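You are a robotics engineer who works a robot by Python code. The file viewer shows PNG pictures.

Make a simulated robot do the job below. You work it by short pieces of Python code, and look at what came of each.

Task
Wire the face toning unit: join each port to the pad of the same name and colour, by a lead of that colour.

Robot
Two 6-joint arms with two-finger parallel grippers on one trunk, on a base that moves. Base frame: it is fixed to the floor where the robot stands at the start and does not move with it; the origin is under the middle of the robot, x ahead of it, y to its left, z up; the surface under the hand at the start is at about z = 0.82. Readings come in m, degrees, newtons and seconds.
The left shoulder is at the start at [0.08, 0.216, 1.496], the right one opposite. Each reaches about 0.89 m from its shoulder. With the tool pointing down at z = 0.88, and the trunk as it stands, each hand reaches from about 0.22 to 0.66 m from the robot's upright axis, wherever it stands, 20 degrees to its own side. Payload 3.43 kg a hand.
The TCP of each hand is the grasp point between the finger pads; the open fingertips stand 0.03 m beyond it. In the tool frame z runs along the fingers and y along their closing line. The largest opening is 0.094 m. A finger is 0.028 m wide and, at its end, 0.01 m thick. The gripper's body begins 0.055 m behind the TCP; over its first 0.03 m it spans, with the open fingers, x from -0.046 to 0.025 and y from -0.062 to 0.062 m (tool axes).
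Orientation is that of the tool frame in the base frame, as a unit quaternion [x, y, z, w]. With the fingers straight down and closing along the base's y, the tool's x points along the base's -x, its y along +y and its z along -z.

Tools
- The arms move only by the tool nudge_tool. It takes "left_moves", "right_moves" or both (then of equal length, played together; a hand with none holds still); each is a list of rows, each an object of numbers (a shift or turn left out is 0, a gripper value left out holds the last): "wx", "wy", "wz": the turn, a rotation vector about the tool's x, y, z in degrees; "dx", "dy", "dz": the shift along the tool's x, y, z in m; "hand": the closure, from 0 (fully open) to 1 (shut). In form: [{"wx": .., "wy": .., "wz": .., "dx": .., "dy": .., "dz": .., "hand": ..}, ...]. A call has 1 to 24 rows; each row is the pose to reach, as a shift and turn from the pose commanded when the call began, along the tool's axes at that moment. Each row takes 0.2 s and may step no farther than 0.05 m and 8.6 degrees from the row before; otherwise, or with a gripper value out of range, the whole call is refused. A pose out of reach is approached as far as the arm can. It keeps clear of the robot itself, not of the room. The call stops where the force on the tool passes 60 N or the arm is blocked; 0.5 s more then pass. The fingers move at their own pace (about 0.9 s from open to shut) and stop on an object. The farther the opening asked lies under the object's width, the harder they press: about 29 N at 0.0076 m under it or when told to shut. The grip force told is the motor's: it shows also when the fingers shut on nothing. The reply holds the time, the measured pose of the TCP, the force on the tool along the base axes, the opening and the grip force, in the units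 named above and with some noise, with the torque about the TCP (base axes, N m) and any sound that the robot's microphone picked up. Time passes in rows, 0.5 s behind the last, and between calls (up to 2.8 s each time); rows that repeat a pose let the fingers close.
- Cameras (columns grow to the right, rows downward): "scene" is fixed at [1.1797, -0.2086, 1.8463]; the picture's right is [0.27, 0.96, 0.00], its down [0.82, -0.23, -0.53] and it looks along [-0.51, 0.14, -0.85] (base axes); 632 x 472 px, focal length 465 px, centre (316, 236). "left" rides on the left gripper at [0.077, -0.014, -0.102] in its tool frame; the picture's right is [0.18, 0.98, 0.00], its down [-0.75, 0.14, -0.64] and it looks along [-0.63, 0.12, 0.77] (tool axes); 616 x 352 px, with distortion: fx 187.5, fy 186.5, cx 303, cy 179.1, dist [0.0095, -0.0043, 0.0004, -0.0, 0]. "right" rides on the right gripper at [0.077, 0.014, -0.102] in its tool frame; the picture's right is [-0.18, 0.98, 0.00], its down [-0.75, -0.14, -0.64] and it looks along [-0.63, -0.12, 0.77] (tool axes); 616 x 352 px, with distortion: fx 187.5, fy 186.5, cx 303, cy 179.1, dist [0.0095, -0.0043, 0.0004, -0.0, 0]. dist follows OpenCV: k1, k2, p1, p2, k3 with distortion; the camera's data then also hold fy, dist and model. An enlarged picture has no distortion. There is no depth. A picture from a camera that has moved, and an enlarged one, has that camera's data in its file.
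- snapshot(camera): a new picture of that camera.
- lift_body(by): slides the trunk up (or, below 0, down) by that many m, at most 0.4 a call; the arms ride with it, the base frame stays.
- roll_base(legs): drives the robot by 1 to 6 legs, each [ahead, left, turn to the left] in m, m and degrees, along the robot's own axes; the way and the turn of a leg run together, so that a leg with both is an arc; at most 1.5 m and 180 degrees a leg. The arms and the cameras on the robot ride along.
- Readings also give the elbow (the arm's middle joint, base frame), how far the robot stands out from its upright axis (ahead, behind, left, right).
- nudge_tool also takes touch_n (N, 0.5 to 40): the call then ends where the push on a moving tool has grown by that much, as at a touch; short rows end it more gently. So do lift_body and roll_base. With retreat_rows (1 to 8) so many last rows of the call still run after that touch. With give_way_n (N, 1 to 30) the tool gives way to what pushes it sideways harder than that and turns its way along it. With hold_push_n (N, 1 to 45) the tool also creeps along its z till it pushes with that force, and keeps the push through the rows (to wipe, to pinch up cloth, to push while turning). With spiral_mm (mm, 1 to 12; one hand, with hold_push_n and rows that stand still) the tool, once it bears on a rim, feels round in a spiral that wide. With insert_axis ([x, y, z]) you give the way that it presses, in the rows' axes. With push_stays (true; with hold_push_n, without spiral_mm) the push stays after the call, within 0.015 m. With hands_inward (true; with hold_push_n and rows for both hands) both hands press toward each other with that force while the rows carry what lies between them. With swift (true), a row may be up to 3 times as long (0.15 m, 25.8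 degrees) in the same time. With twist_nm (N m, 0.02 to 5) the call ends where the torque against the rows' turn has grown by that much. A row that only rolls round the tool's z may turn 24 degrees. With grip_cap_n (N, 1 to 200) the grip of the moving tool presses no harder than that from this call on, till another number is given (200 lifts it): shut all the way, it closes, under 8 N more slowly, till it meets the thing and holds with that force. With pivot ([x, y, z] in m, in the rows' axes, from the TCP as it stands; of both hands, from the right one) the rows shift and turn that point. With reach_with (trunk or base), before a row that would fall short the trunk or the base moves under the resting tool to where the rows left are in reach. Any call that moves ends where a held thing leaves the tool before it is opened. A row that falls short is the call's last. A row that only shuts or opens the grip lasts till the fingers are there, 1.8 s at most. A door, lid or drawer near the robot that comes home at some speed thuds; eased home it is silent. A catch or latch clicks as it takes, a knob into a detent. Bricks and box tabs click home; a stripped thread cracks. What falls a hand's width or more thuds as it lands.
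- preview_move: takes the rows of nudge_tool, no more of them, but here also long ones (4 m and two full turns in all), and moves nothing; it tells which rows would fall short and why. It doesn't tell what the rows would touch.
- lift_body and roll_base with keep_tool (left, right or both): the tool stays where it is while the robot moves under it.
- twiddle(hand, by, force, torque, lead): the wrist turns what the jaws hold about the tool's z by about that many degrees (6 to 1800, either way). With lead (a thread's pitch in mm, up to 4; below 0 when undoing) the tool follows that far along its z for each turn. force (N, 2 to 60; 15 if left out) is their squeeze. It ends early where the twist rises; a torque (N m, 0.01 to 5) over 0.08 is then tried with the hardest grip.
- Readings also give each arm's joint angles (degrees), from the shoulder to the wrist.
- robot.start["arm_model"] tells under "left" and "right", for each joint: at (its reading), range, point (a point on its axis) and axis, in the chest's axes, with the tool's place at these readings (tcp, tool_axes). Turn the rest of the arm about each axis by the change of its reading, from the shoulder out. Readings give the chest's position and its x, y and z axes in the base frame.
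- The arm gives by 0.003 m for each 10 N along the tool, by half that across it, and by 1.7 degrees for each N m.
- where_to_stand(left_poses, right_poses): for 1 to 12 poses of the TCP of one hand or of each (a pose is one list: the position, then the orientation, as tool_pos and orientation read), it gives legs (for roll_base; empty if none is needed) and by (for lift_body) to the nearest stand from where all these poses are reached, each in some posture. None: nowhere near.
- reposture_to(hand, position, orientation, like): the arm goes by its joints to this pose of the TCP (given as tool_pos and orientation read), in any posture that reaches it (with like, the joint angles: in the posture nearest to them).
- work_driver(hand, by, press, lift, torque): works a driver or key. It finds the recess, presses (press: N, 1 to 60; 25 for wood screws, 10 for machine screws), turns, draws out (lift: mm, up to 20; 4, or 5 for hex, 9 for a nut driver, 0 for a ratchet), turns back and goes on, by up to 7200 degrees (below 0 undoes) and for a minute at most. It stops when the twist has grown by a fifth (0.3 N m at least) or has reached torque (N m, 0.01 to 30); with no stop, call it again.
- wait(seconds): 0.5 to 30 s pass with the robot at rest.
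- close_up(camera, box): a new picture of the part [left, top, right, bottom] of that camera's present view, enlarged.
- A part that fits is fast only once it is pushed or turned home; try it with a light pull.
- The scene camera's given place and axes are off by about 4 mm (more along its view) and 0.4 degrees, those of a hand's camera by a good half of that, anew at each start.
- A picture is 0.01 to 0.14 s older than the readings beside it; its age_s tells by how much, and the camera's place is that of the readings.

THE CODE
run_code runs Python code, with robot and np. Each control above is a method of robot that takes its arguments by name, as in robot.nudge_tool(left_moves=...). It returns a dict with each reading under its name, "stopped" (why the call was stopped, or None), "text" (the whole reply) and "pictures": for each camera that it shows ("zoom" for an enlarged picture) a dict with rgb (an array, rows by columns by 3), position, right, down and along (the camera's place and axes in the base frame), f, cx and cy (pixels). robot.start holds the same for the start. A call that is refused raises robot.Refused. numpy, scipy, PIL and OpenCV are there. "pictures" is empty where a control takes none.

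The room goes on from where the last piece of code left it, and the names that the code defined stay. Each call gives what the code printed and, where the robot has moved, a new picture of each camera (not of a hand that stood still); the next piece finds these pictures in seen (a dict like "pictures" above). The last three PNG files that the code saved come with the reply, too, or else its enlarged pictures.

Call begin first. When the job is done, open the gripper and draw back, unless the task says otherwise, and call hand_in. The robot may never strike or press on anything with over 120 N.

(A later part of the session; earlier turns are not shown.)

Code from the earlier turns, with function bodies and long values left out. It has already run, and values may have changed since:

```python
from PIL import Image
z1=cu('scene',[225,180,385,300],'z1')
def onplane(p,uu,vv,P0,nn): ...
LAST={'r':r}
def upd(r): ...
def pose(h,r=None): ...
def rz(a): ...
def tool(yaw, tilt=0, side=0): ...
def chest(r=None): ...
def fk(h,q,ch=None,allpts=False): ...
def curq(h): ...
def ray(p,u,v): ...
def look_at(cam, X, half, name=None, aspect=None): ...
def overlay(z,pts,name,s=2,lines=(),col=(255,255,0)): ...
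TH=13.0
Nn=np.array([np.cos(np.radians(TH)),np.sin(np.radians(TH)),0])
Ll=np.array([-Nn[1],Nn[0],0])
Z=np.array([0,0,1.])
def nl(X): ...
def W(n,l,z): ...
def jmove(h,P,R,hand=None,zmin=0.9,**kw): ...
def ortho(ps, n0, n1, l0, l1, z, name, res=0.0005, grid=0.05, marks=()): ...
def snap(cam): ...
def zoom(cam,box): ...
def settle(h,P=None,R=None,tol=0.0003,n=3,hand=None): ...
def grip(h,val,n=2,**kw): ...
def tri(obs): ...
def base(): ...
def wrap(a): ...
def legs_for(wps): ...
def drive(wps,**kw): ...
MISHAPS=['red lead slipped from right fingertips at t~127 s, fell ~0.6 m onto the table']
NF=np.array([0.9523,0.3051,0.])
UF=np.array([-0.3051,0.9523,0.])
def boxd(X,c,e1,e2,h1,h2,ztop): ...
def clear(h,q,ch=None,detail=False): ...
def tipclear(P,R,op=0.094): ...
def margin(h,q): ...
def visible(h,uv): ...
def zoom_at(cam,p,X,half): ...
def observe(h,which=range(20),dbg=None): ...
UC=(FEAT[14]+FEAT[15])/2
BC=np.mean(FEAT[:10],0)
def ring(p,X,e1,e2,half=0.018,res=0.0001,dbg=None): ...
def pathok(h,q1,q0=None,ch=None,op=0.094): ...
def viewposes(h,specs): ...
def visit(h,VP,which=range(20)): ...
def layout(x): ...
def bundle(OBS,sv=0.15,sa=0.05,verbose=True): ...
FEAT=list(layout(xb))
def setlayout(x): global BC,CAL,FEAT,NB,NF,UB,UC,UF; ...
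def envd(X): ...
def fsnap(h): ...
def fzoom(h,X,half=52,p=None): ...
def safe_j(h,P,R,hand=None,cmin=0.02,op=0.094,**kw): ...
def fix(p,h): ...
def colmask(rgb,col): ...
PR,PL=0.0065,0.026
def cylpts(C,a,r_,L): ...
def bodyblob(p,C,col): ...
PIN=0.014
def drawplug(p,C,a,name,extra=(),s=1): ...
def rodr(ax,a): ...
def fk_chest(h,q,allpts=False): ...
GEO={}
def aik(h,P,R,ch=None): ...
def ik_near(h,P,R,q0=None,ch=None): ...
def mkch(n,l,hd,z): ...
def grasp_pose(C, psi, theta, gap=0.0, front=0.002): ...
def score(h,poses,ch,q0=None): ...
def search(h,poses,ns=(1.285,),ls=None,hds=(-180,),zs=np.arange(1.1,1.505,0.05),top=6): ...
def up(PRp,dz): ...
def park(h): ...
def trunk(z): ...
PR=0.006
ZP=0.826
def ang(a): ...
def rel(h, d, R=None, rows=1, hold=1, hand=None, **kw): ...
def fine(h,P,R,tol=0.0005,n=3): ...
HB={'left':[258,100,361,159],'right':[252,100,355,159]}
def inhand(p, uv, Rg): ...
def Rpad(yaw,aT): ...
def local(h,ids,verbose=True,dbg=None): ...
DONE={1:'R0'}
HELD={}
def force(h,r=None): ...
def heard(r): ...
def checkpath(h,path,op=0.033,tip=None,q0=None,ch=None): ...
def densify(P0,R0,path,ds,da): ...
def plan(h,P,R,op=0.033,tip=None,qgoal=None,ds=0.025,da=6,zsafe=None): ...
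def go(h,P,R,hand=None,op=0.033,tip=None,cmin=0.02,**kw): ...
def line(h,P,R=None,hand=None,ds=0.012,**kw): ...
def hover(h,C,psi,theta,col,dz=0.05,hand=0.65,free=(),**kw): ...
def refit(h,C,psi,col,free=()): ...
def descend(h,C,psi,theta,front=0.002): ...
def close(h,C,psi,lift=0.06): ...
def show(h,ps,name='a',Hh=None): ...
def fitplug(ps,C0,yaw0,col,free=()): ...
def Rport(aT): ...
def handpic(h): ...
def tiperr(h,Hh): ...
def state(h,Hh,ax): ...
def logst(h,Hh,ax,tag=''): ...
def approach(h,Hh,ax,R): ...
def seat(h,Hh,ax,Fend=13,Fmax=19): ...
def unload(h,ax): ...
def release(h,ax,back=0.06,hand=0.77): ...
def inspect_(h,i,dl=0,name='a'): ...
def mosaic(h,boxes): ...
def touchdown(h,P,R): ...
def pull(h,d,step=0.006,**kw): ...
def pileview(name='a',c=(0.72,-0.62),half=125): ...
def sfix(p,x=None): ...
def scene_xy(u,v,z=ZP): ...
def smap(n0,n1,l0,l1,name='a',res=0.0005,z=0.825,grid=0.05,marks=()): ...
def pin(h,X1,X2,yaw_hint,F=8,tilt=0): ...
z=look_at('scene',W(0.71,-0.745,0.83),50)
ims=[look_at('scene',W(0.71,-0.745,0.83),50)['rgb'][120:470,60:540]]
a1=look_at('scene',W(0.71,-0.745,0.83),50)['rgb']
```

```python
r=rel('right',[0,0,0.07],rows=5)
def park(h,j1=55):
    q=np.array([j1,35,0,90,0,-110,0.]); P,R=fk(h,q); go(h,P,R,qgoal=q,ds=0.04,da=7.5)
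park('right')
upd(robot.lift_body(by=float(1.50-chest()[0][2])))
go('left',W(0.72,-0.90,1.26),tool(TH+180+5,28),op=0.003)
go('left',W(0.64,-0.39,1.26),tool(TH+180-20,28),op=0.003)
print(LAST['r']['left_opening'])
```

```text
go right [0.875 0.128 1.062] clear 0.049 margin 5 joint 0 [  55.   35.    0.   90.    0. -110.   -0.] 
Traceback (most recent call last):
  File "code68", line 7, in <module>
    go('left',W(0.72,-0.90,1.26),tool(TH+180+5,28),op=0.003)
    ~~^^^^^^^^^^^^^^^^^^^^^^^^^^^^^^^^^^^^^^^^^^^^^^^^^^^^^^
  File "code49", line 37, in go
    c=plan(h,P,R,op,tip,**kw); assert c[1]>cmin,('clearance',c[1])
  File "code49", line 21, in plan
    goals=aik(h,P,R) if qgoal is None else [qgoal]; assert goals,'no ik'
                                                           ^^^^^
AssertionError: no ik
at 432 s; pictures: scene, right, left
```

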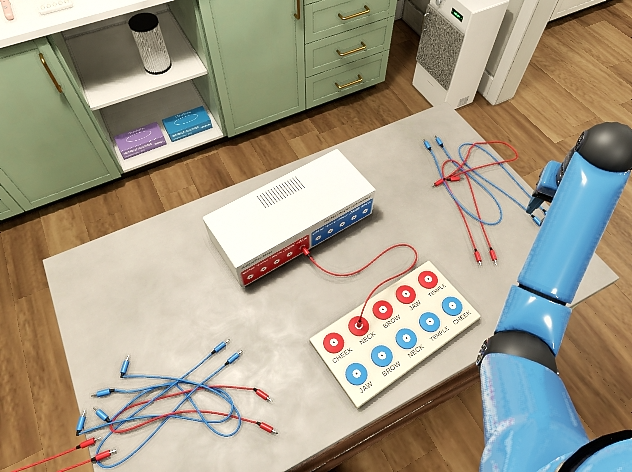

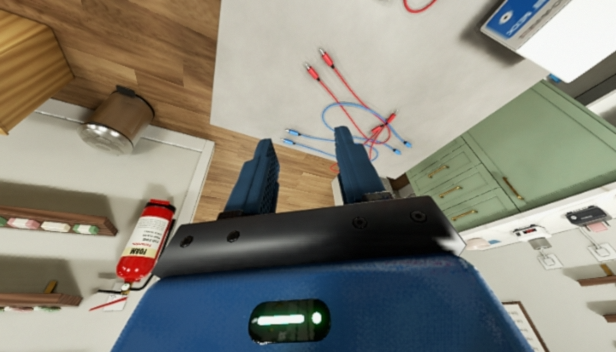

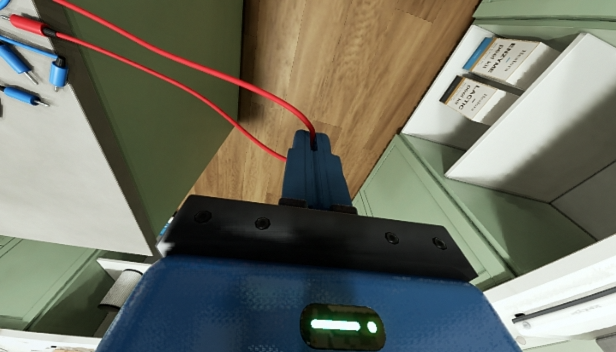

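```python
def radial(h,P,q7=0,ch=None,lim=107):
    cp,C=ch or chest(); sh=cp+C@GEO[h]['S']; az=ang(np.array(P)-sh)
    for t in range(0,85,2):
        R=tool(az,t)@rz(-GEO[h]['sg']*q7); s=[q for q in aik(h,np.array(P,float),R,ch) if q[5]<0 and abs(q[4])<30]
        if s and s[0][5]>-lim and s[0][3]>22: return np.array(P,float),R,s[0]
    raise AssertionError('no radial pose')
def gor(h,P,q7=0,**kw):
    P,R,q=radial(h,P,q7); return go(h,P,R,qgoal=q,**kw)
print(curq('left'),radial('left',W(0.72,-0.90,1.26),-20)[2])
gor('left',W(0.74,-0.88,1.27),-20,op=0.003)
gor('left',W(0.64,-0.39,1.27),60,op=0.003)
print(LAST['r']['left_opening'])
```

```text
[ 35.5  35.8   0.   50.    0.6 -86.  -31.2] [  14.4608   20.8359    0.      125.2789   -0.004  -106.1092  -20.0005]
go left [ 0.742 -0.881  1.27 ] clear 0.287 margin 10 line 0 [  13.   17.    0.  132.    0. -105.  -20.] 
go left [ 0.64  -0.388  1.272] clear 0.295 margin 8 joint 0 [ -34.   74.    0.   29.    0. -102.   60.] 
0.0029
at 443 s; pictures: scene, left
```

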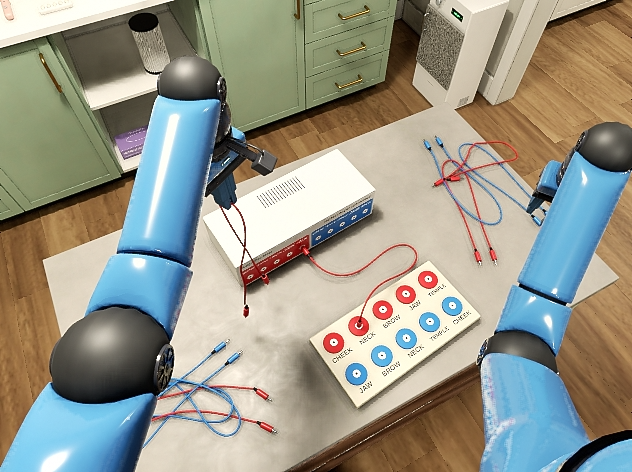

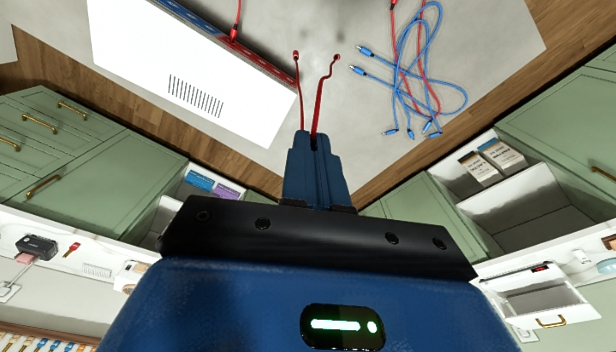

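```python
for n_,z_,q7 in [(0.68,1.21,55),(0.76,1.14,50),(0.86,1.04,42),(0.93,0.94,36)]:
    gor('left',W(n_,-0.385,z_),q7,op=0.003,ds=0.015,da=4)
P,R,q=radial('left',W(0.955,-0.385,0.862),32); line('left',P,R)
z=look_at('scene',W(0.75,-0.38,0.82),110,'a')
```

```text
go left [ 0.681 -0.386  1.21 ] clear 0.268 margin 9 line 0 [ -36.   62.    0.   45.    0. -106.   55.] 
go left [ 0.759 -0.385  1.14 ] clear 0.246 margin 7 line 0 [ -41.   40.    0.   75.   -0. -107.   50.] 
go left [ 0.858 -0.385  1.04 ] clear 0.175 margin 8 line 0 [ -48.   28.    0.   77.    0. -105.   42.] 
go left [ 0.931 -0.386  0.94 ] clear 0.090 margin 11 line 0 [-55.  20.   0.  72.  -0. -92.  36.]
at 457 s; pictures: scene, left, a.png
```

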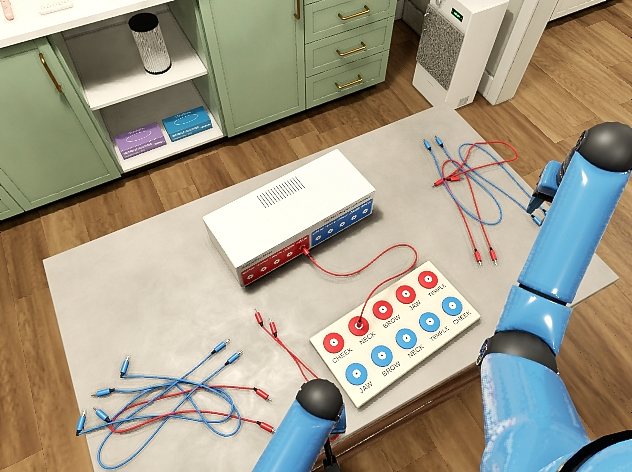

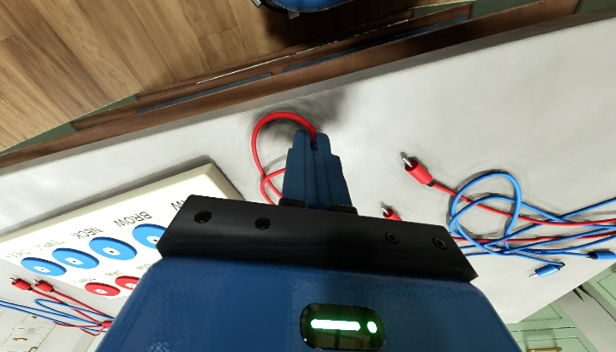

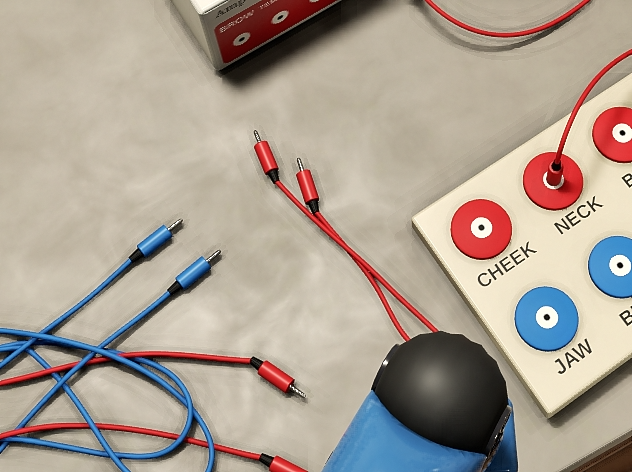

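```python
grip('left',0.75,3); r=rel('left',[0,0,0.09],rows=8); print(force('left'))
park('left',25)
ps=smap(0.54,1.0,-0.84,-0.26,res=0.0006)
```

```text
[ 0.4  0.5 -0.3]
go left [ 0.689 -1.017  1.178] clear 0.036 margin 5 joint 0.06 [  25.   35.    0.   90.    0. -110.   -0.]
at 464 s; pictures: scene, left, a.png
```

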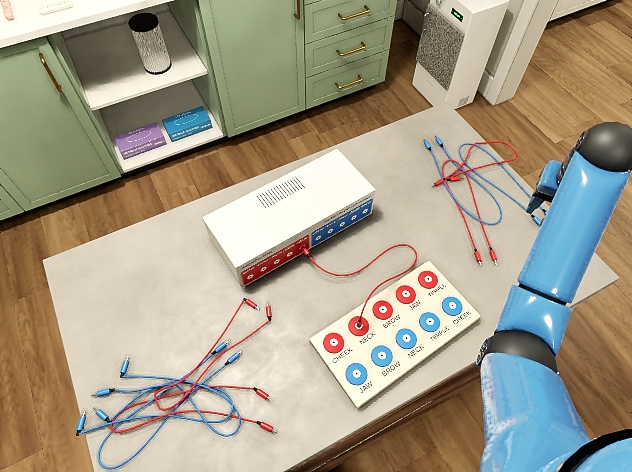

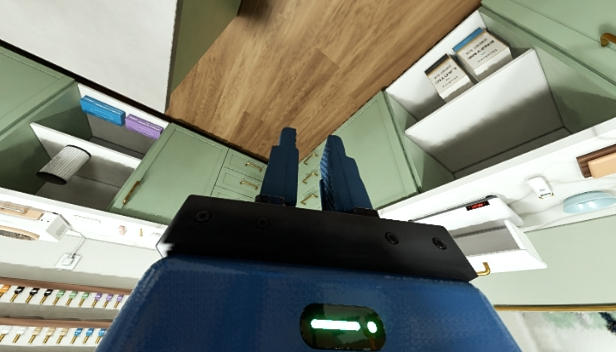

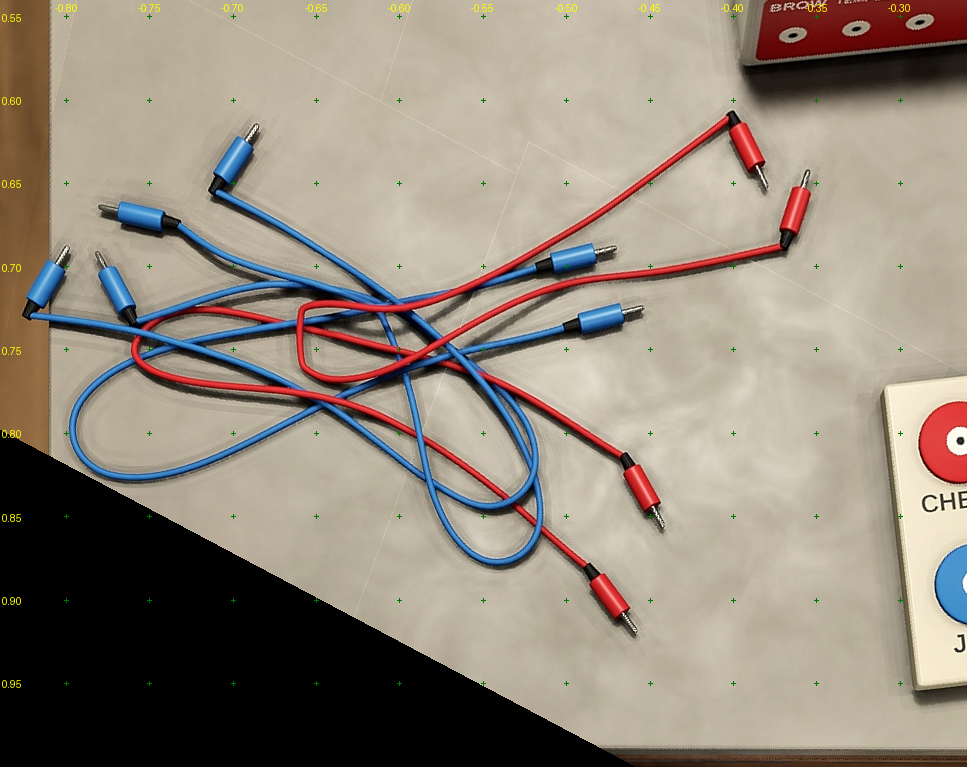

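```python
MISHAPS.append('red lead loop stayed on a finger after release and slid off onto the pile (t~460)')
def PSI(dn,dl_): return TH+float(np.degrees(np.arctan2(dl_,dn)))
C=W(0.666,-0.362,ZP); psi=PSI(-0.96,0.28)
g=grasp_pose(C,psi,55)
def padposes(i,yw,theta=55):
    aT=np.array([np.cos(np.radians(theta)),0,np.sin(np.radians(theta))]); R=Rpad(TH+180+yw,aT); P=FEAT[i]-R@np.array([0.009,0,0.0527]); return [(P+Z*0.05,R),(P-Z*0.014,R)]
for h in ('left','right'):
    search(h,[g,up(g,0.06)],top=3,ls=[-0.56,-0.33])
    for yw in (-30,0,30): print(yw,end=' '); search(h,padposes(2,yw),top=1,ls=[-0.56]) or print()
```

```text
left sc 2.00 base 1.28 -0.56 -180 z 1.20 margin 19 clear 0.039 [ -45.   27.    0.   83.  -27.  -61. -149.]
left sc 2.00 base 1.28 -0.56 -180 z 1.25 margin 23 clear 0.039 [ -45.   25.    0.   76.  -29.  -54. -144.]
left sc 2.00 base 1.28 -0.56 -180 z 1.30 margin 27 clear 0.039 [ -45.   25.    0.   67.  -33.  -46. -138.]
-30 left sc 2.00 base 1.28 -0.56 -180 z 1.10 margin 26 clear 0.078 [-63.  67.   0.  52. -18. -89.  29.]
0 
30 
right sc 2.00 base 1.28 -0.56 -180 z 1.25 margin 17 clear 0.039 [ -11.    3.    0.  108.  -26.  -61. -150.]
right sc 2.00 base 1.28 -0.56 -180 z 1.30 margin 21 clear 0.039 [ -11.    1.    0.  100.  -28.  -53. -146.]
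right sc 2.00 base 1.28 -0.56 -180 z 1.35 margin 25 clear 0.039 [ -11.    1.    0.   91.  -32.  -46. -140.]
-30 right sc 2.00 base 1.28 -0.56 -180 z 1.30 margin 20 clear 0.078 [ 27.   3.   0. 127.  -2. -95.   3.]
0 right sc 2.00 base 1.28 -0.56 -180 z 1.30 margin 16 clear 0.078 [ 39.   6.   0. 123.  21. -99. -29.]
30 right sc 2.00 base 1.28 -0.56 -180 z 1.40 margin 18 clear 0.078 [ 45.   9.   0. 100.  34. -97. -67.]
at 464 s; pictures: none, as the robot has not moved
```

```python
gor('right',W(0.80,-0.10,1.15),0,hand=0.68)
trunk(1.36)
C,psi=hover('right',C,psi,55,'red',hand=0.70)
```

```text
go right [ 0.799 -0.102  1.15 ] clear 0.269 margin 4 line 0 [  31.   14.    0.  117.   -0. -107.    0.] 
go right [ 0.688 -0.367  0.9  ] clear 0.050 margin 9 line 0 [ -11.    1.    0.   99.  -29.  -52. -144.] 
plug [ 0.6685 -0.3638  0.826 ] psi 175.0 fit 0.13
at 478 s; pictures: scene, right, left, a.png
```

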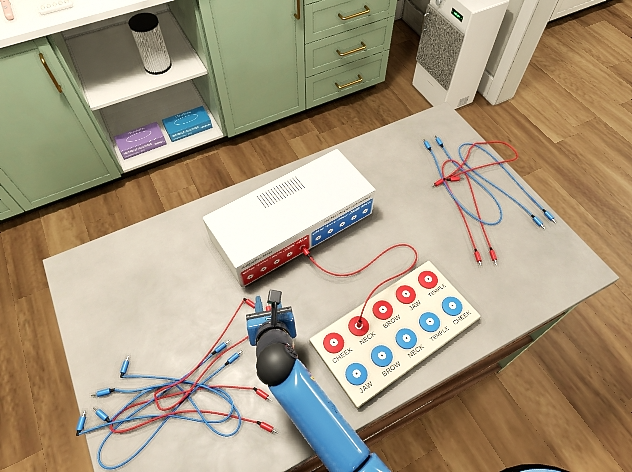

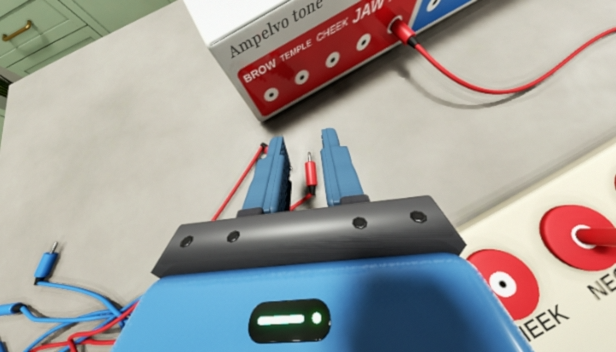

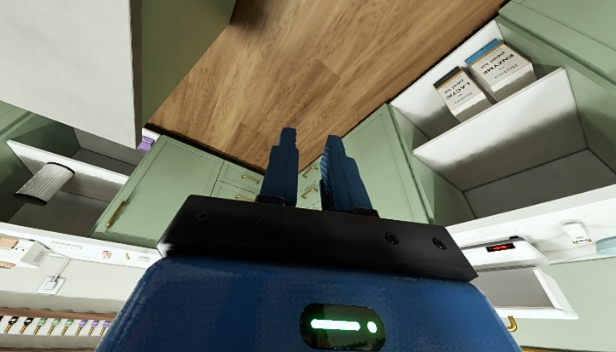

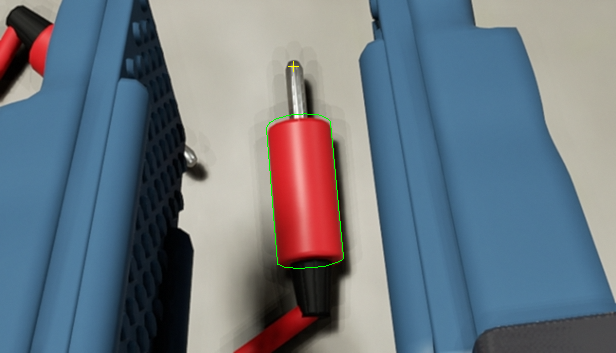

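```python
def pick(h,C,psi,theta,col,lift=0.06):
    e=descend(h,C,psi,theta)
    assert abs(e[2])<1.6,'touched at the wrong height'
    p=fzoom(h,C,52); C1,a,d,er=fitplug([p],C,psi,col); print('refit shift mm',np.round(nl(C1-C)*1000,1),'dpsi %.1f fit %.2f'%(wrap(ang(a)-psi),er))
    if er<0.4 and np.linalg.norm(C1-C)<0.004: C,psi=C1,ang(a)
    close(h,C,psi,lift)
    assert 0.009<LAST['r'][h+'_opening']<0.0125,'bad grip'
TGT={}
def near_ids(i):
    g=range(10) if i<10 else range(10,20)
    ids=[j for j in sorted(g,key=lambda j:np.linalg.norm(FEAT[j]-FEAT[i])) if j not in DONE]
    return ids[:6] if i<10 else [j for j in ids if abs(j-i)>1][:5]
def topad(h,i,yw,via=(),zup=0.06):
    H_=HELD[h]; R=Rpad(TH+180+yw,H_['a']); Pp=FEAT[i]-R@H_['tip']
    for X in via: go(h,np.array(X)-R@H_['tip'],R,op=0.012,tip=H_['tip'],ds=0.02,da=5)
    go(h,Pp+Z*zup,R,op=0.012,tip=H_['tip'],ds=0.02,da=5)
    line(h,Pp+Z*0.012,R,touch_n=4); upd(robot.wait(seconds=0.5))
    dl,ob=local(h,near_ids(i)); TGT[h]=(i,FEAT[i]+(dl if dl is not None else 0),-Z,R,dl)
    show(h,[H_['pic'],handpic(h)])
pick('right',C,psi,55,'red',lift=0.08)
topad('right',2,-20,via=[W(0.72,-0.25,0.95)])
```

```text
touch True err mm [ 0.4 -0.3  0.3] [-0.4  0.1  1.5]
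refit shift mm [-0.6 -0.4  0. ] dpsi 1.2 fit 1.14
open 0.0103 tip [0.0096 0.     0.0532]
lifted: open 0.0103 [-0.6  0.4  0.8] None
go right [ 0.741 -0.258  1.   ] clear 0.065 margin 22 line 0 [  7.   7.   0. 120.  -7. -92.  11.] 
go right [ 0.817 -0.138  0.955] clear 0.060 margin 23 line 0 [ 30.  -1.   0. 121.   6. -86.  -9.] 
 local [(2, np.float64(8.14)), (3, np.float64(8.16)), (7, np.float64(8.11)), (8, np.float64(8.12))] offset nlz mm [ 0.1876 -0.529   0.9296] rms 0.52
at 503 s; pictures: scene, right, a.png
```

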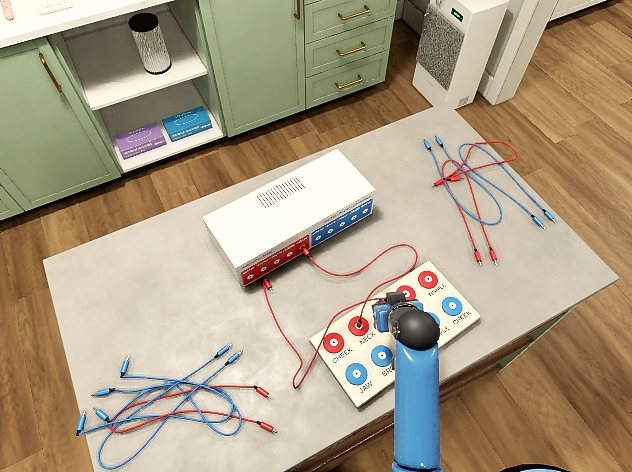

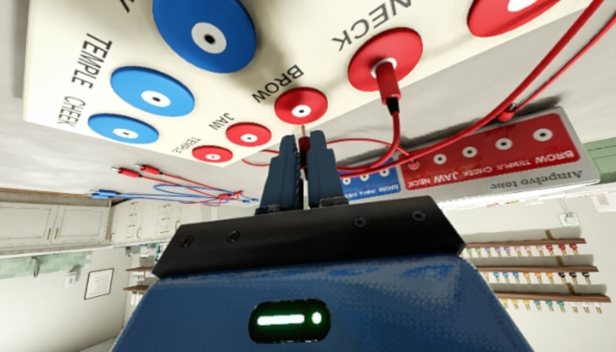

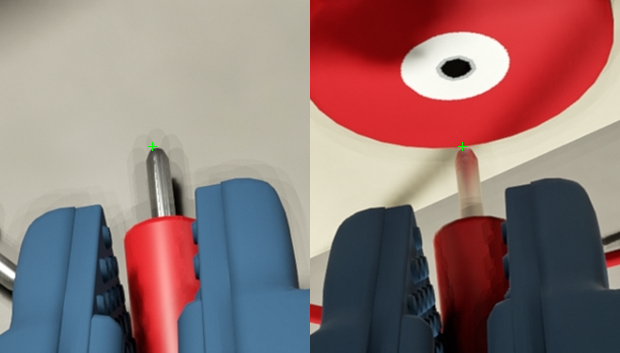

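```python
def insert(h,name,**kw):
    i,Hh,ax,R,dl=TGT[h]
    approach(h,Hh,ax,R)
    ok=seat(h,Hh,ax,**({'Fend':13,'Fmax':19} if i<10 else {'Fend':11,'Fmax':17}))
    if ok:
        release(h,ax,**kw); DONE[i]=name; upd(robot.wait(seconds=0.5)); inspect_(h,i,dl if dl is not None else 0)
    else: show(h,[HELD[h]['pic'],handpic(h)])
    return ok
insert('right','R3',back=0.05)
```

```text
start depth -4.9 lat [0.  0.2 0. ] Fax -0.1 Flat [ 0.5 -0.6  0. ] open 0.0103  
 first depth 6.7 lat [-0.6 -0.3  0. ] Fax 4.4 Flat [1.1 0.7 0. ] open 0.0106  
  depth 10.2 lat [-0.9  0.2  0. ] Fax 4.6 Flat [0.2 0.8 0. ] open 0.0106  
  depth 9.7 lat [-0.8  1.   0. ] Fax 6.0 Flat [0.5 0.3 0. ] open 0.0106  
  depth 10.6 lat [-1.2  0.9  0. ] Fax 9.2 Flat [ 0.4 -0.2  0. ] open 0.0106  
  depth 11.7 lat [-0.7 -0.4  0. ] Fax 10.3 Flat [ 1. -0.  0.] open 0.0106  
  depth 15.3 lat [-1.   1.1  0. ] Fax 7.4 Flat [1.1 0.2 0. ] open 0.0106  heard: snap
  depth 16.0 lat [0.7 0.1 0. ] Fax 11.5 Flat [ 2.6 -1.   0. ] open 0.0106  
  depth 16.0 lat [0.5 0.1 0. ] Fax 14.8 Flat [1.8 0.  0. ] open 0.0106  
snapped
 unloaded [0.96 2.33 2.35]
 released None [-0.9 -0.1  0.4]
at 520 s; pictures: scene, right, a.png
```

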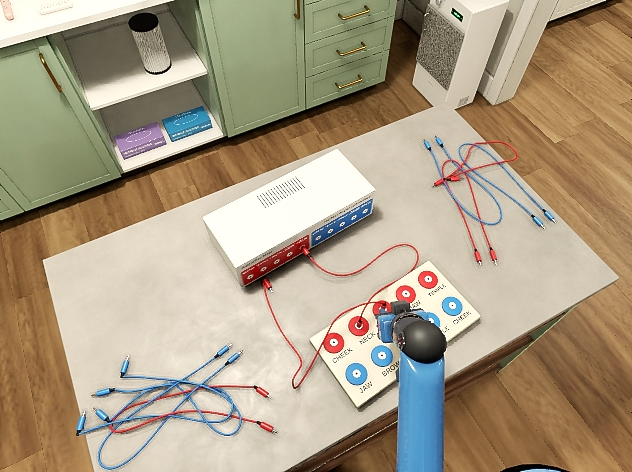

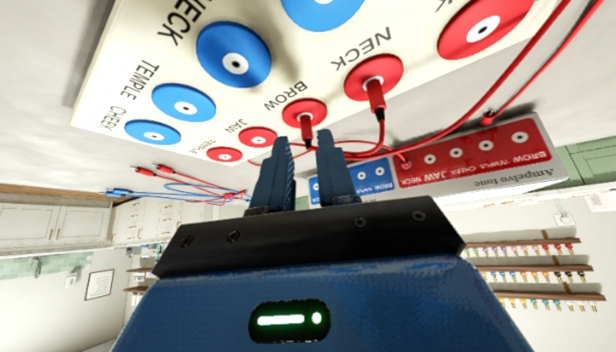

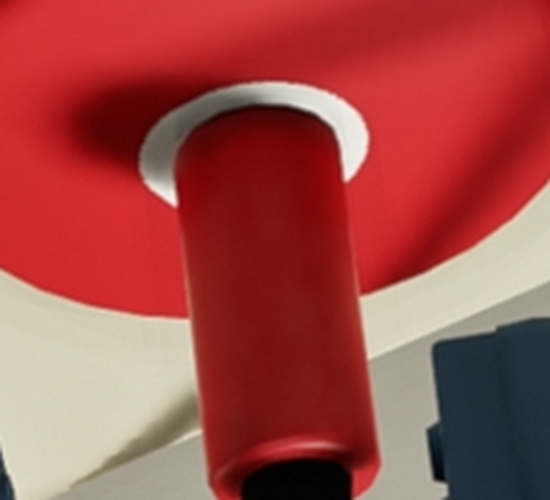

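```python
r=rel('right',W(0.03,0,0.06),rows=5,touch_n=5)
gor('right',W(0.85,-0.05,1.10),0)
ps=smap(0.54,0.86,-0.50,-0.10,res=0.0004)
z=look_at('scene',W(0.61,-0.31,0.83),50,'b')
```

```text
go right [ 0.848 -0.051  1.099] clear 0.120 margin 10 line 0 [  39.   13.    0.  132.    0. -105.    0.]
at 525 s; pictures: scene, right, a.png, b.png
```

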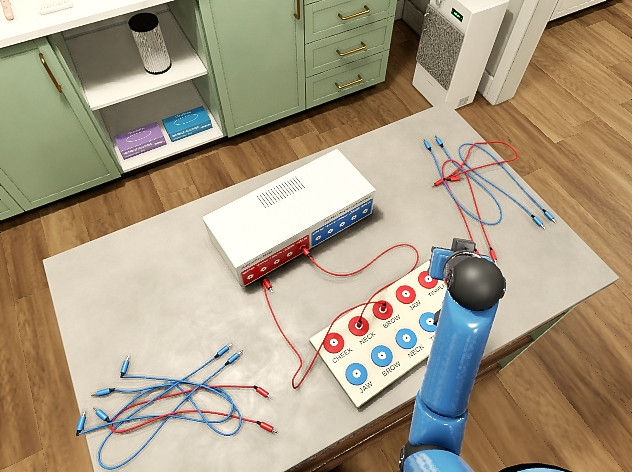

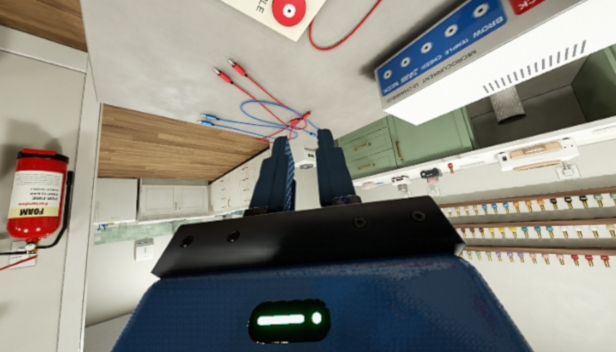

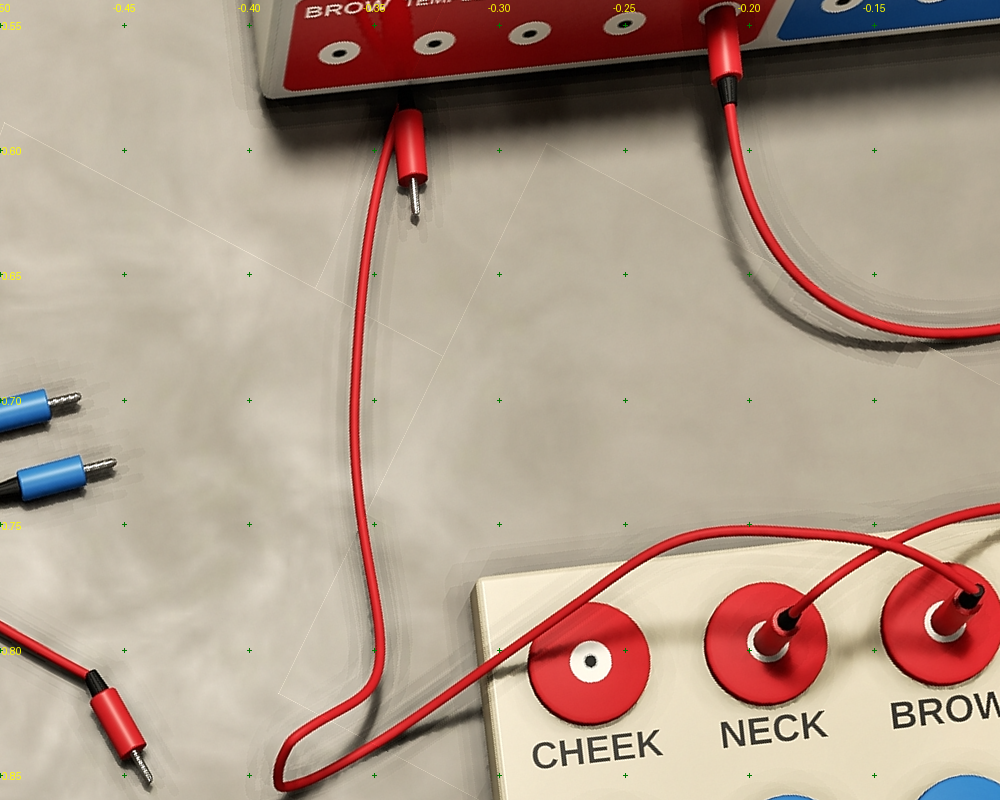

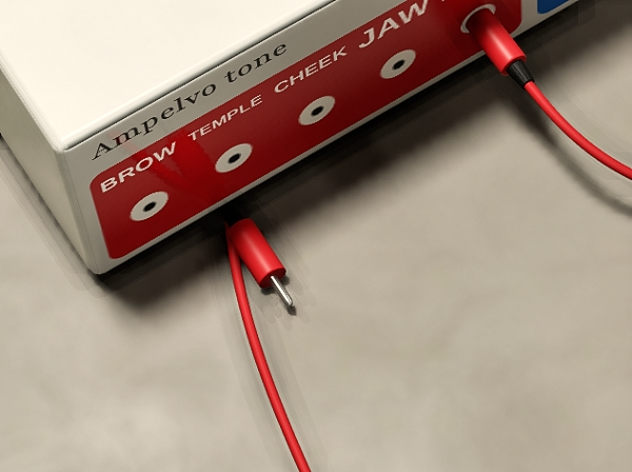

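```python
def cordgrab(h,n,l,dirdeg,hand=0.75,tilt=0,hint=None):
    # dirdeg: cord direction in table axes (degrees from +n toward +l)
    hint=TH+180 if hint is None else hint; yw=TH+dirdeg
    if abs(wrap(yw-hint))>90: yw+=180
    R=tool(yw,tilt); cs=np.array([[-0.014,0,0.03],[0.014,0,0.03]])@R.T; P=W(n,l,0.82)-R[:,2]*0.03; P[2]=0.82-cs[:,2].min()
    go(h,P+Z*0.06,R,hand=hand); touchdown(h,P,R); r=grip(h,1.0,3); print('cord open %.4f'%r[h+'_opening'])
cordgrab('right',0.660,-0.3555,0)
P,R=pose('right')
pull('right',W(0.02,-0.02,0.03))
pull('right',W(0.03,0.03,0.02))
r=line('right',W(0.715,-0.27,0.89),rz(25)@R); r=line('right',W(0.72,-0.23,0.858),rz(45)@R)
z=look_at('scene',W(0.68,-0.31,0.83),70,'b')
```

```text
go right [ 0.659 -0.354  0.91 ] clear 0.051 margin 5 line 0 [  -1.   33.    0.   70.   -0. -103.    1.] 
touch True [ 0.6589 -0.3558  0.85  ]
cord open 0.0029
pull [ 0.682 -0.375  0.88 ] [-0.2  0.   1.1] open 0.0029 None 
pull [ 0.711 -0.345  0.899] [-0.3 -0.1  0.6] open 0.0029 None
at 542 s; pictures: scene, right, b.png
```

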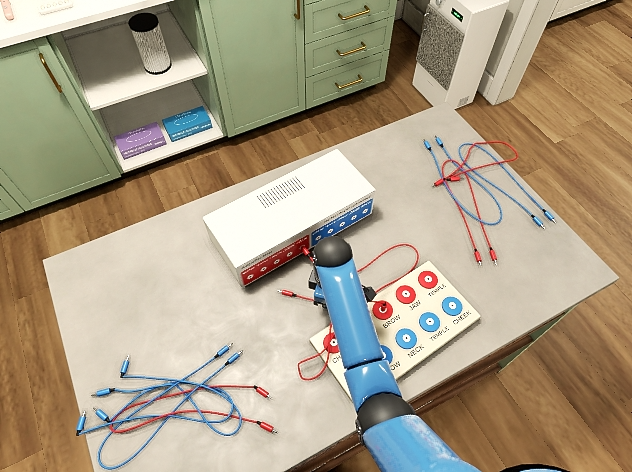

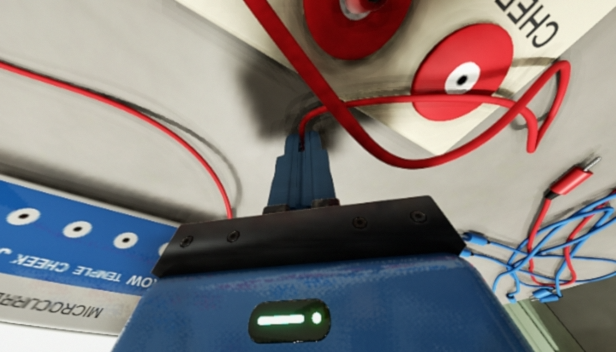

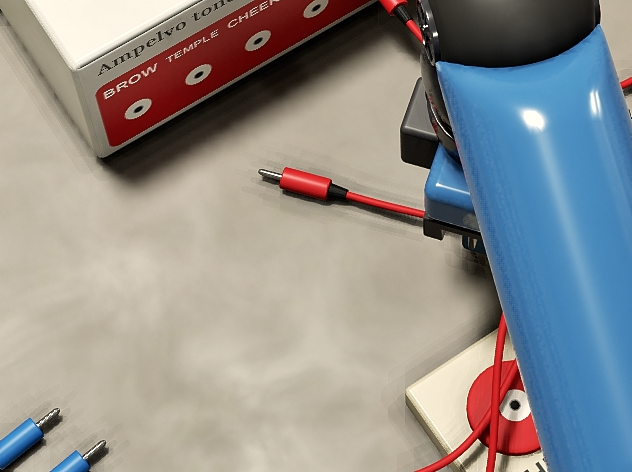

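```python
grip('right',0.72,3); r=rel('right',[0,0,0.10],rows=10,touch_n=4); print(r['stopped'])
zs=sfix(look_at('scene',W(0.66,-0.31,0.83),70,'b'))
def sceneplug(n,l,psi,col,name=None):
    z=sfix(look_at('scene',W(n,l,ZP),50)); C,a,d,e=fitplug([z],W(n,l,ZP),psi,col); drawplug(z,C,a,name); print('scene plug',np.round(nl(C),3),'psi %.0f fit %.2f'%(ang(a),e)); return C,ang(a)
X=scene_xy(287,293); C,psi=sceneplug(*nl(X)[:2],PSI(-0.7,-0.7),'red','c')
```

```text
None
scene plug [ 0.628 -0.278  0.826] psi -84 fit 0.15
at 548 s; pictures: scene, right, b.png, c.png
```

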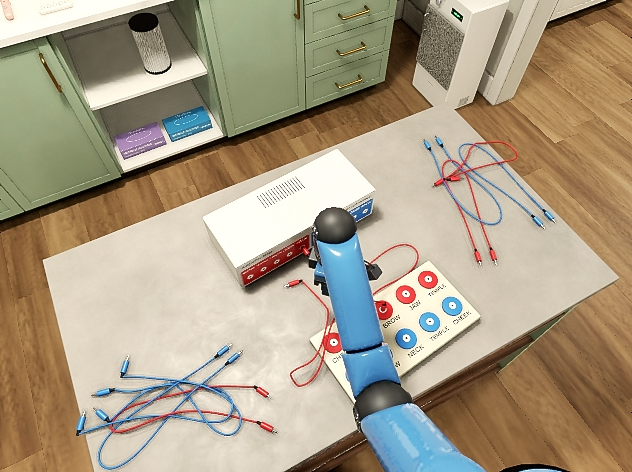

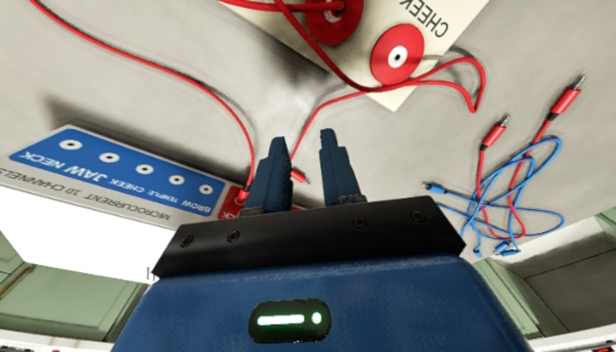

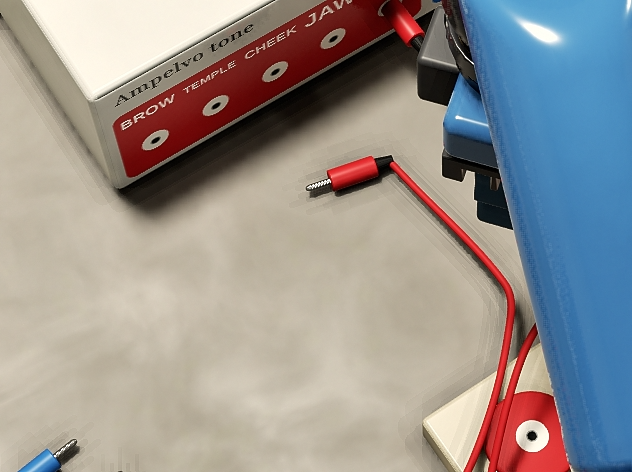

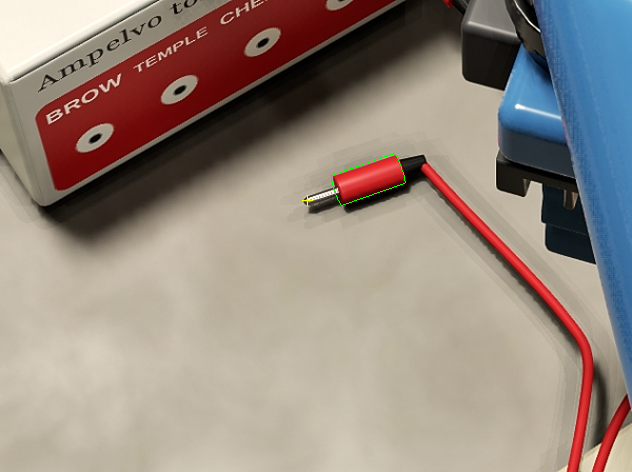

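```python
for h,qs in (('right',[(172,218),(432,195),(152,272),(466,245)]),('left',[(188,195),(447,220),(157,247),(477,275)])):
    p=fsnap(h)
    for q in qs:
        o,d=ray(p,*q); o=p['R'].T@(o-p['P']); d=p['R'].T@d; print(h,q,o+d*(0.025-o[0])/d[0])
Z1=sfix(z1)
for q in [(47,343),(594,42),(72,422),(580,136)]: X=onplane(Z1,*q,UC,NF); print(X[2],(X-UC)@UF)
print((C-UC)@NF)
```

```text
right (172, 218) [ 0.025  -0.0512 -0.0531]
right (432, 195) [ 0.025   0.0469 -0.0573]
right (152, 272) [ 0.025  -0.0449 -0.0753]
right (466, 245) [ 0.025   0.0461 -0.0755]
left (188, 195) [ 0.025  -0.0468 -0.0574]
left (447, 220) [ 0.025   0.0487 -0.0537]
left (157, 247) [ 0.025  -0.0459 -0.0756]
left (477, 275) [ 0.025  0.045 -0.075]
0.9335089037982564 -0.1964614529707378
0.9281872896165442 0.19665941023562866
0.8317806172294391 -0.1961981718112117
0.8231138425516324 0.19832390922509752
0.0569912403773833
at 551 s; pictures: none, as the robot has not moved
```

```python
def envd(X):
    t=boxd(X,W(0.635,-0.18,0),Nn,Ll,0.365,0.63,0.82)
    u=boxd(X,UC-NF*0.087,NF,UF,0.087,0.198,0.932)
    b=boxd(X,BC+NF*0.006,NF,UF,0.092,0.18,0.848)
    return np.minimum(np.minimum(t,u),b)
GP=np.array([[x,y,z] for x in (-0.025,0.025) for y in (-0.05,0,0.05) for z in (-0.055,-0.08,-0.11)]+[[-0.046,y,z] for y in (-0.025,0.025) for z in (-0.055,-0.095)]
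  +[[x,y,z] for x,z in ((0.09,-0.092),(0.106,-0.113),(0.09,-0.13),(0.07,-0.105)) for y in (-0.04,0.04)])
g=grasp_pose(C,psi,-8); q=ik_near('right',*g); print(q,clear('right',q,detail=True))
C,psi=hover('right',C,psi,-8,'red',hand=0.72,dz=0.06)
g=grasp_pose(C,psi,-8); q=ik_near('right',*g); print(q,clear('right',q,detail=True))
```

```text
[  9.9346  41.1448   0.      45.1458   7.9896 -86.7726 -93.7264] {'upper': np.float64(0.20413795078120156), 'fore': np.float64(0.08871674084546775), 'wrist': np.float64(0.027136094270538175), 'hand': np.float64(0.0060301780068234)}
go right [ 0.628 -0.271  0.911] clear 0.029 margin 2 line 0 [ 10.  40.   0.  58.   8. -98. -92.] 
plug [ 0.6236 -0.2795  0.826 ] psi -84.8 fit 0.11
[  9.7694  42.31     0.      42.8498   8.0062 -85.4568 -92.5335] {'upper': np.float64(0.21034269198997502), 'fore': np.float64(0.08684711958453502), 'wrist': np.float64(0.0235049121469105), 'hand': np.float64(0.0012815127598298226)}
at 554 s; pictures: scene, right, a.png
```

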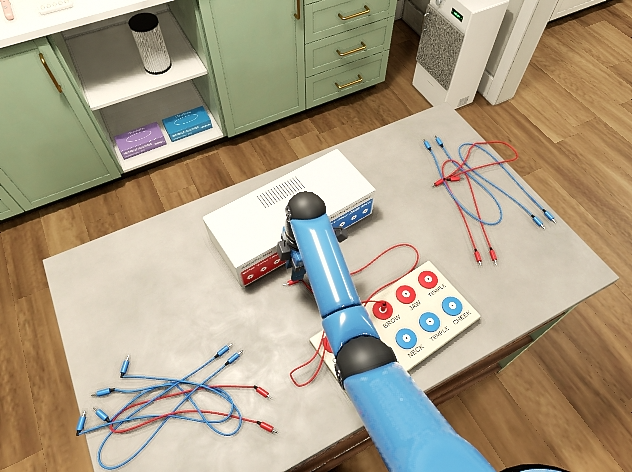

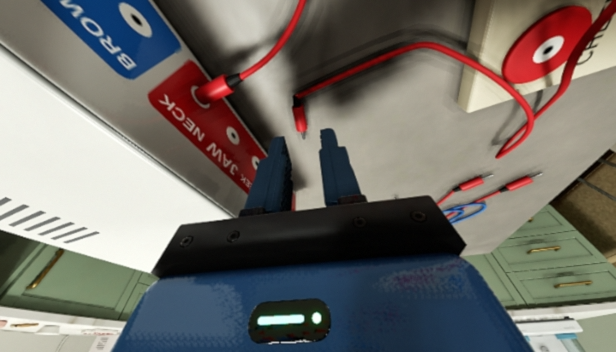

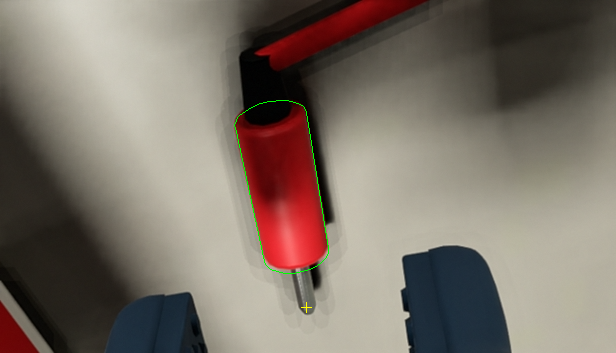

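```python
def toport(h,i,via=(),stand=0.035,zup=0.01):
    H_=HELD[h]; R=Rport(H_['a']); Pp=FEAT[i]-R@H_['tip']
    for X in via: go(h,np.array(X)-R@H_['tip'],R,op=0.012,tip=H_['tip'],ds=0.02,da=5,cmin=0.008)
    go(h,Pp+NF*stand+Z*zup,R,op=0.012,tip=H_['tip'],cmin=0.008,ds=0.02,da=5)
    line(h,Pp+NF*0.012,R,touch_n=4); upd(robot.wait(seconds=0.5))
    dl,ob=local(h,near_ids(i)); TGT[h]=(i,FEAT[i]+(dl if dl is not None else 0),-NF,R,dl)
    show(h,[H_['pic'],handpic(h)])
a=np.array([np.cos(np.radians(psi)),np.sin(np.radians(psi)),0]); side=np.cross(Z,a); side*=np.sign(side@NF)
grip('right',0.60,3)
C2=C+side*0.008
e=descend('right',C2,psi,-8)
assert abs(e[2])<1.6
close('right',C2,psi,lift=0.0)
r=rel('right',NF*0.03+Z*0.04,rows=6,touch_n=5); print(r['stopped'])
toport('right',10,via=[W(0.66,-0.33,0.875)])
```

```text
touch True err mm [-3.   0.3 -0.8] [ 0.5 -0.3  1.2]
open 0.0105 tip [-0.0305  0.      0.0303]
None
go right [ 0.693 -0.327  0.902] clear 0.046 margin 9 line 0.03 [   2.   22.    0.   86.    1. -100.   -8.] 
go right [ 0.651 -0.362  0.895] clear 0.035 margin 16 line 0 [ -2.  29.   0.  74.   0. -95.  -4.] 
 local [(12, np.float64(8.1)), (13, np.float64(8.1)), (15, np.float64(8.15)), (16, np.float64(8.15)), (17, np.float64(8.15))] offset nlz mm [ 0.9506  0.2822 -0.9404] rms 0.63
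at 572 s; pictures: scene, right, a.png
```

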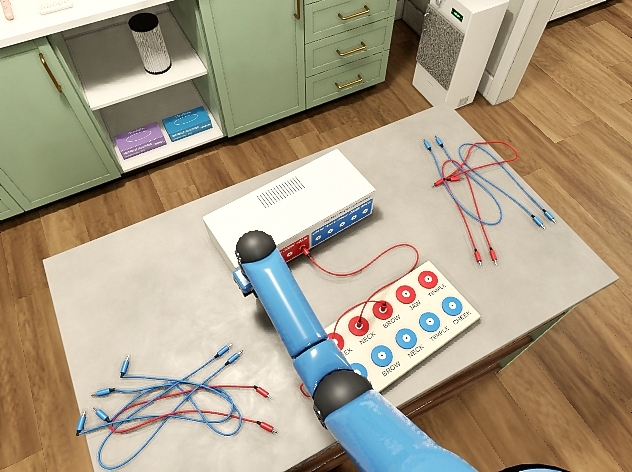

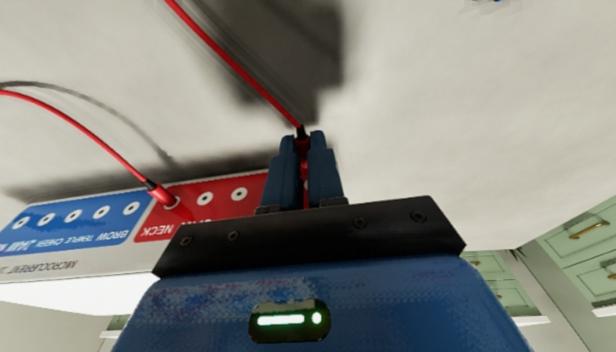

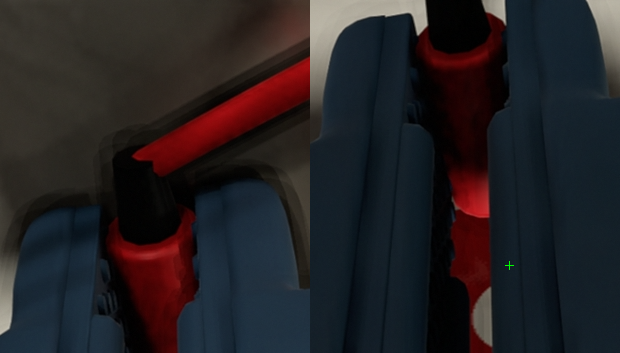

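```python
def handpic(h,shift=None):
    box=list(HB[h])
    if shift is None: shift=h in HELD and HELD[h]['a'][0]<0
    if shift: box[1]+=20; box[3]+=20
    return fix(zoom(h,box),h)
def close(h,C,psi,lift=0.06):
    a=np.array([np.cos(np.radians(psi)),np.sin(np.radians(psi)),0])
    r=grip(h,1.0,3); P,R=pose(h)
    aT=R.T@a; aT[1]=0; aT/=np.linalg.norm(aT); bT=R.T@Z; bT[1]=0; bT/=np.linalg.norm(bT)
    low=min(np.array([x,0,0.03])@bT for x in (-0.014,0.014)); s=(R.T@(C+a*(PL/2+PIN)-P))@aT
    tip=aT*s+bT*(low+PR); HELD[h]=dict(tip=tip,a=aT); h0=HELD[h]['pic']=handpic(h)
    print('open %.4f'%r[h+'_opening'],'tip',tip)
    if lift:
        r=rel(h,[0,0,lift],rows=int(lift/0.008)+1,touch_n=6); print('lifted: open %.4f'%r[h+'_opening'],force(h),r['stopped'])
    show(h,[h0,handpic(h)])
insert('right','R3')
```

```text
start depth -3.9 lat [ 0.1 -1.1 -1.6] Fax 0.3 Flat [ 0.  -0.  -0.2] open 0.0105  
 first depth 7.4 lat [ 0.  -0.3 -0.2] Fax 0.8 Flat [ 0.1 -1.4 -1.4] open 0.0105  
  depth 8.8 lat [ 0.1 -0.5 -0.5] Fax 4.2 Flat [ 0.1 -1.3 -1.3] open 0.0105  
  depth 11.9 lat [ 0.1 -0.8 -0. ] Fax 4.6 Flat [ 0.1 -1.  -1.4] open 0.0105  
  depth 13.2 lat [ 0.1 -0.6 -0.5] Fax 6.4 Flat [ 0.2 -1.8 -1. ] open 0.0105  
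  depth 14.4 lat [ 0.1 -0.6  0.3] Fax 7.7 Flat [ 0.  -0.3 -0.7] open 0.0105  
  depth 14.7 lat [ 0.1 -0.6  0.4] Fax 8.6 Flat [-0.1  1.  -0.7] open 0.0105  
  depth 17.1 lat [ 0.  -0.3 -0.8] Fax 8.1 Flat [-0.1  0.6  1.6] open 0.0105  heard: snap
  depth 16.1 lat [-0.   0.2 -1.3] Fax 10.6 Flat [ 0.  -0.3  1.5] open 0.0105  
  depth 16.1 lat [-0.   0.1 -1.3] Fax 12.5 Flat [-0.1  1.3  1.5] open 0.0105  
snapped
 unloaded [ 1.06  0.53 -1.95]
 released None [ 0.4  1.  -1. ]
at 590 s; pictures: scene, right, a.png
```

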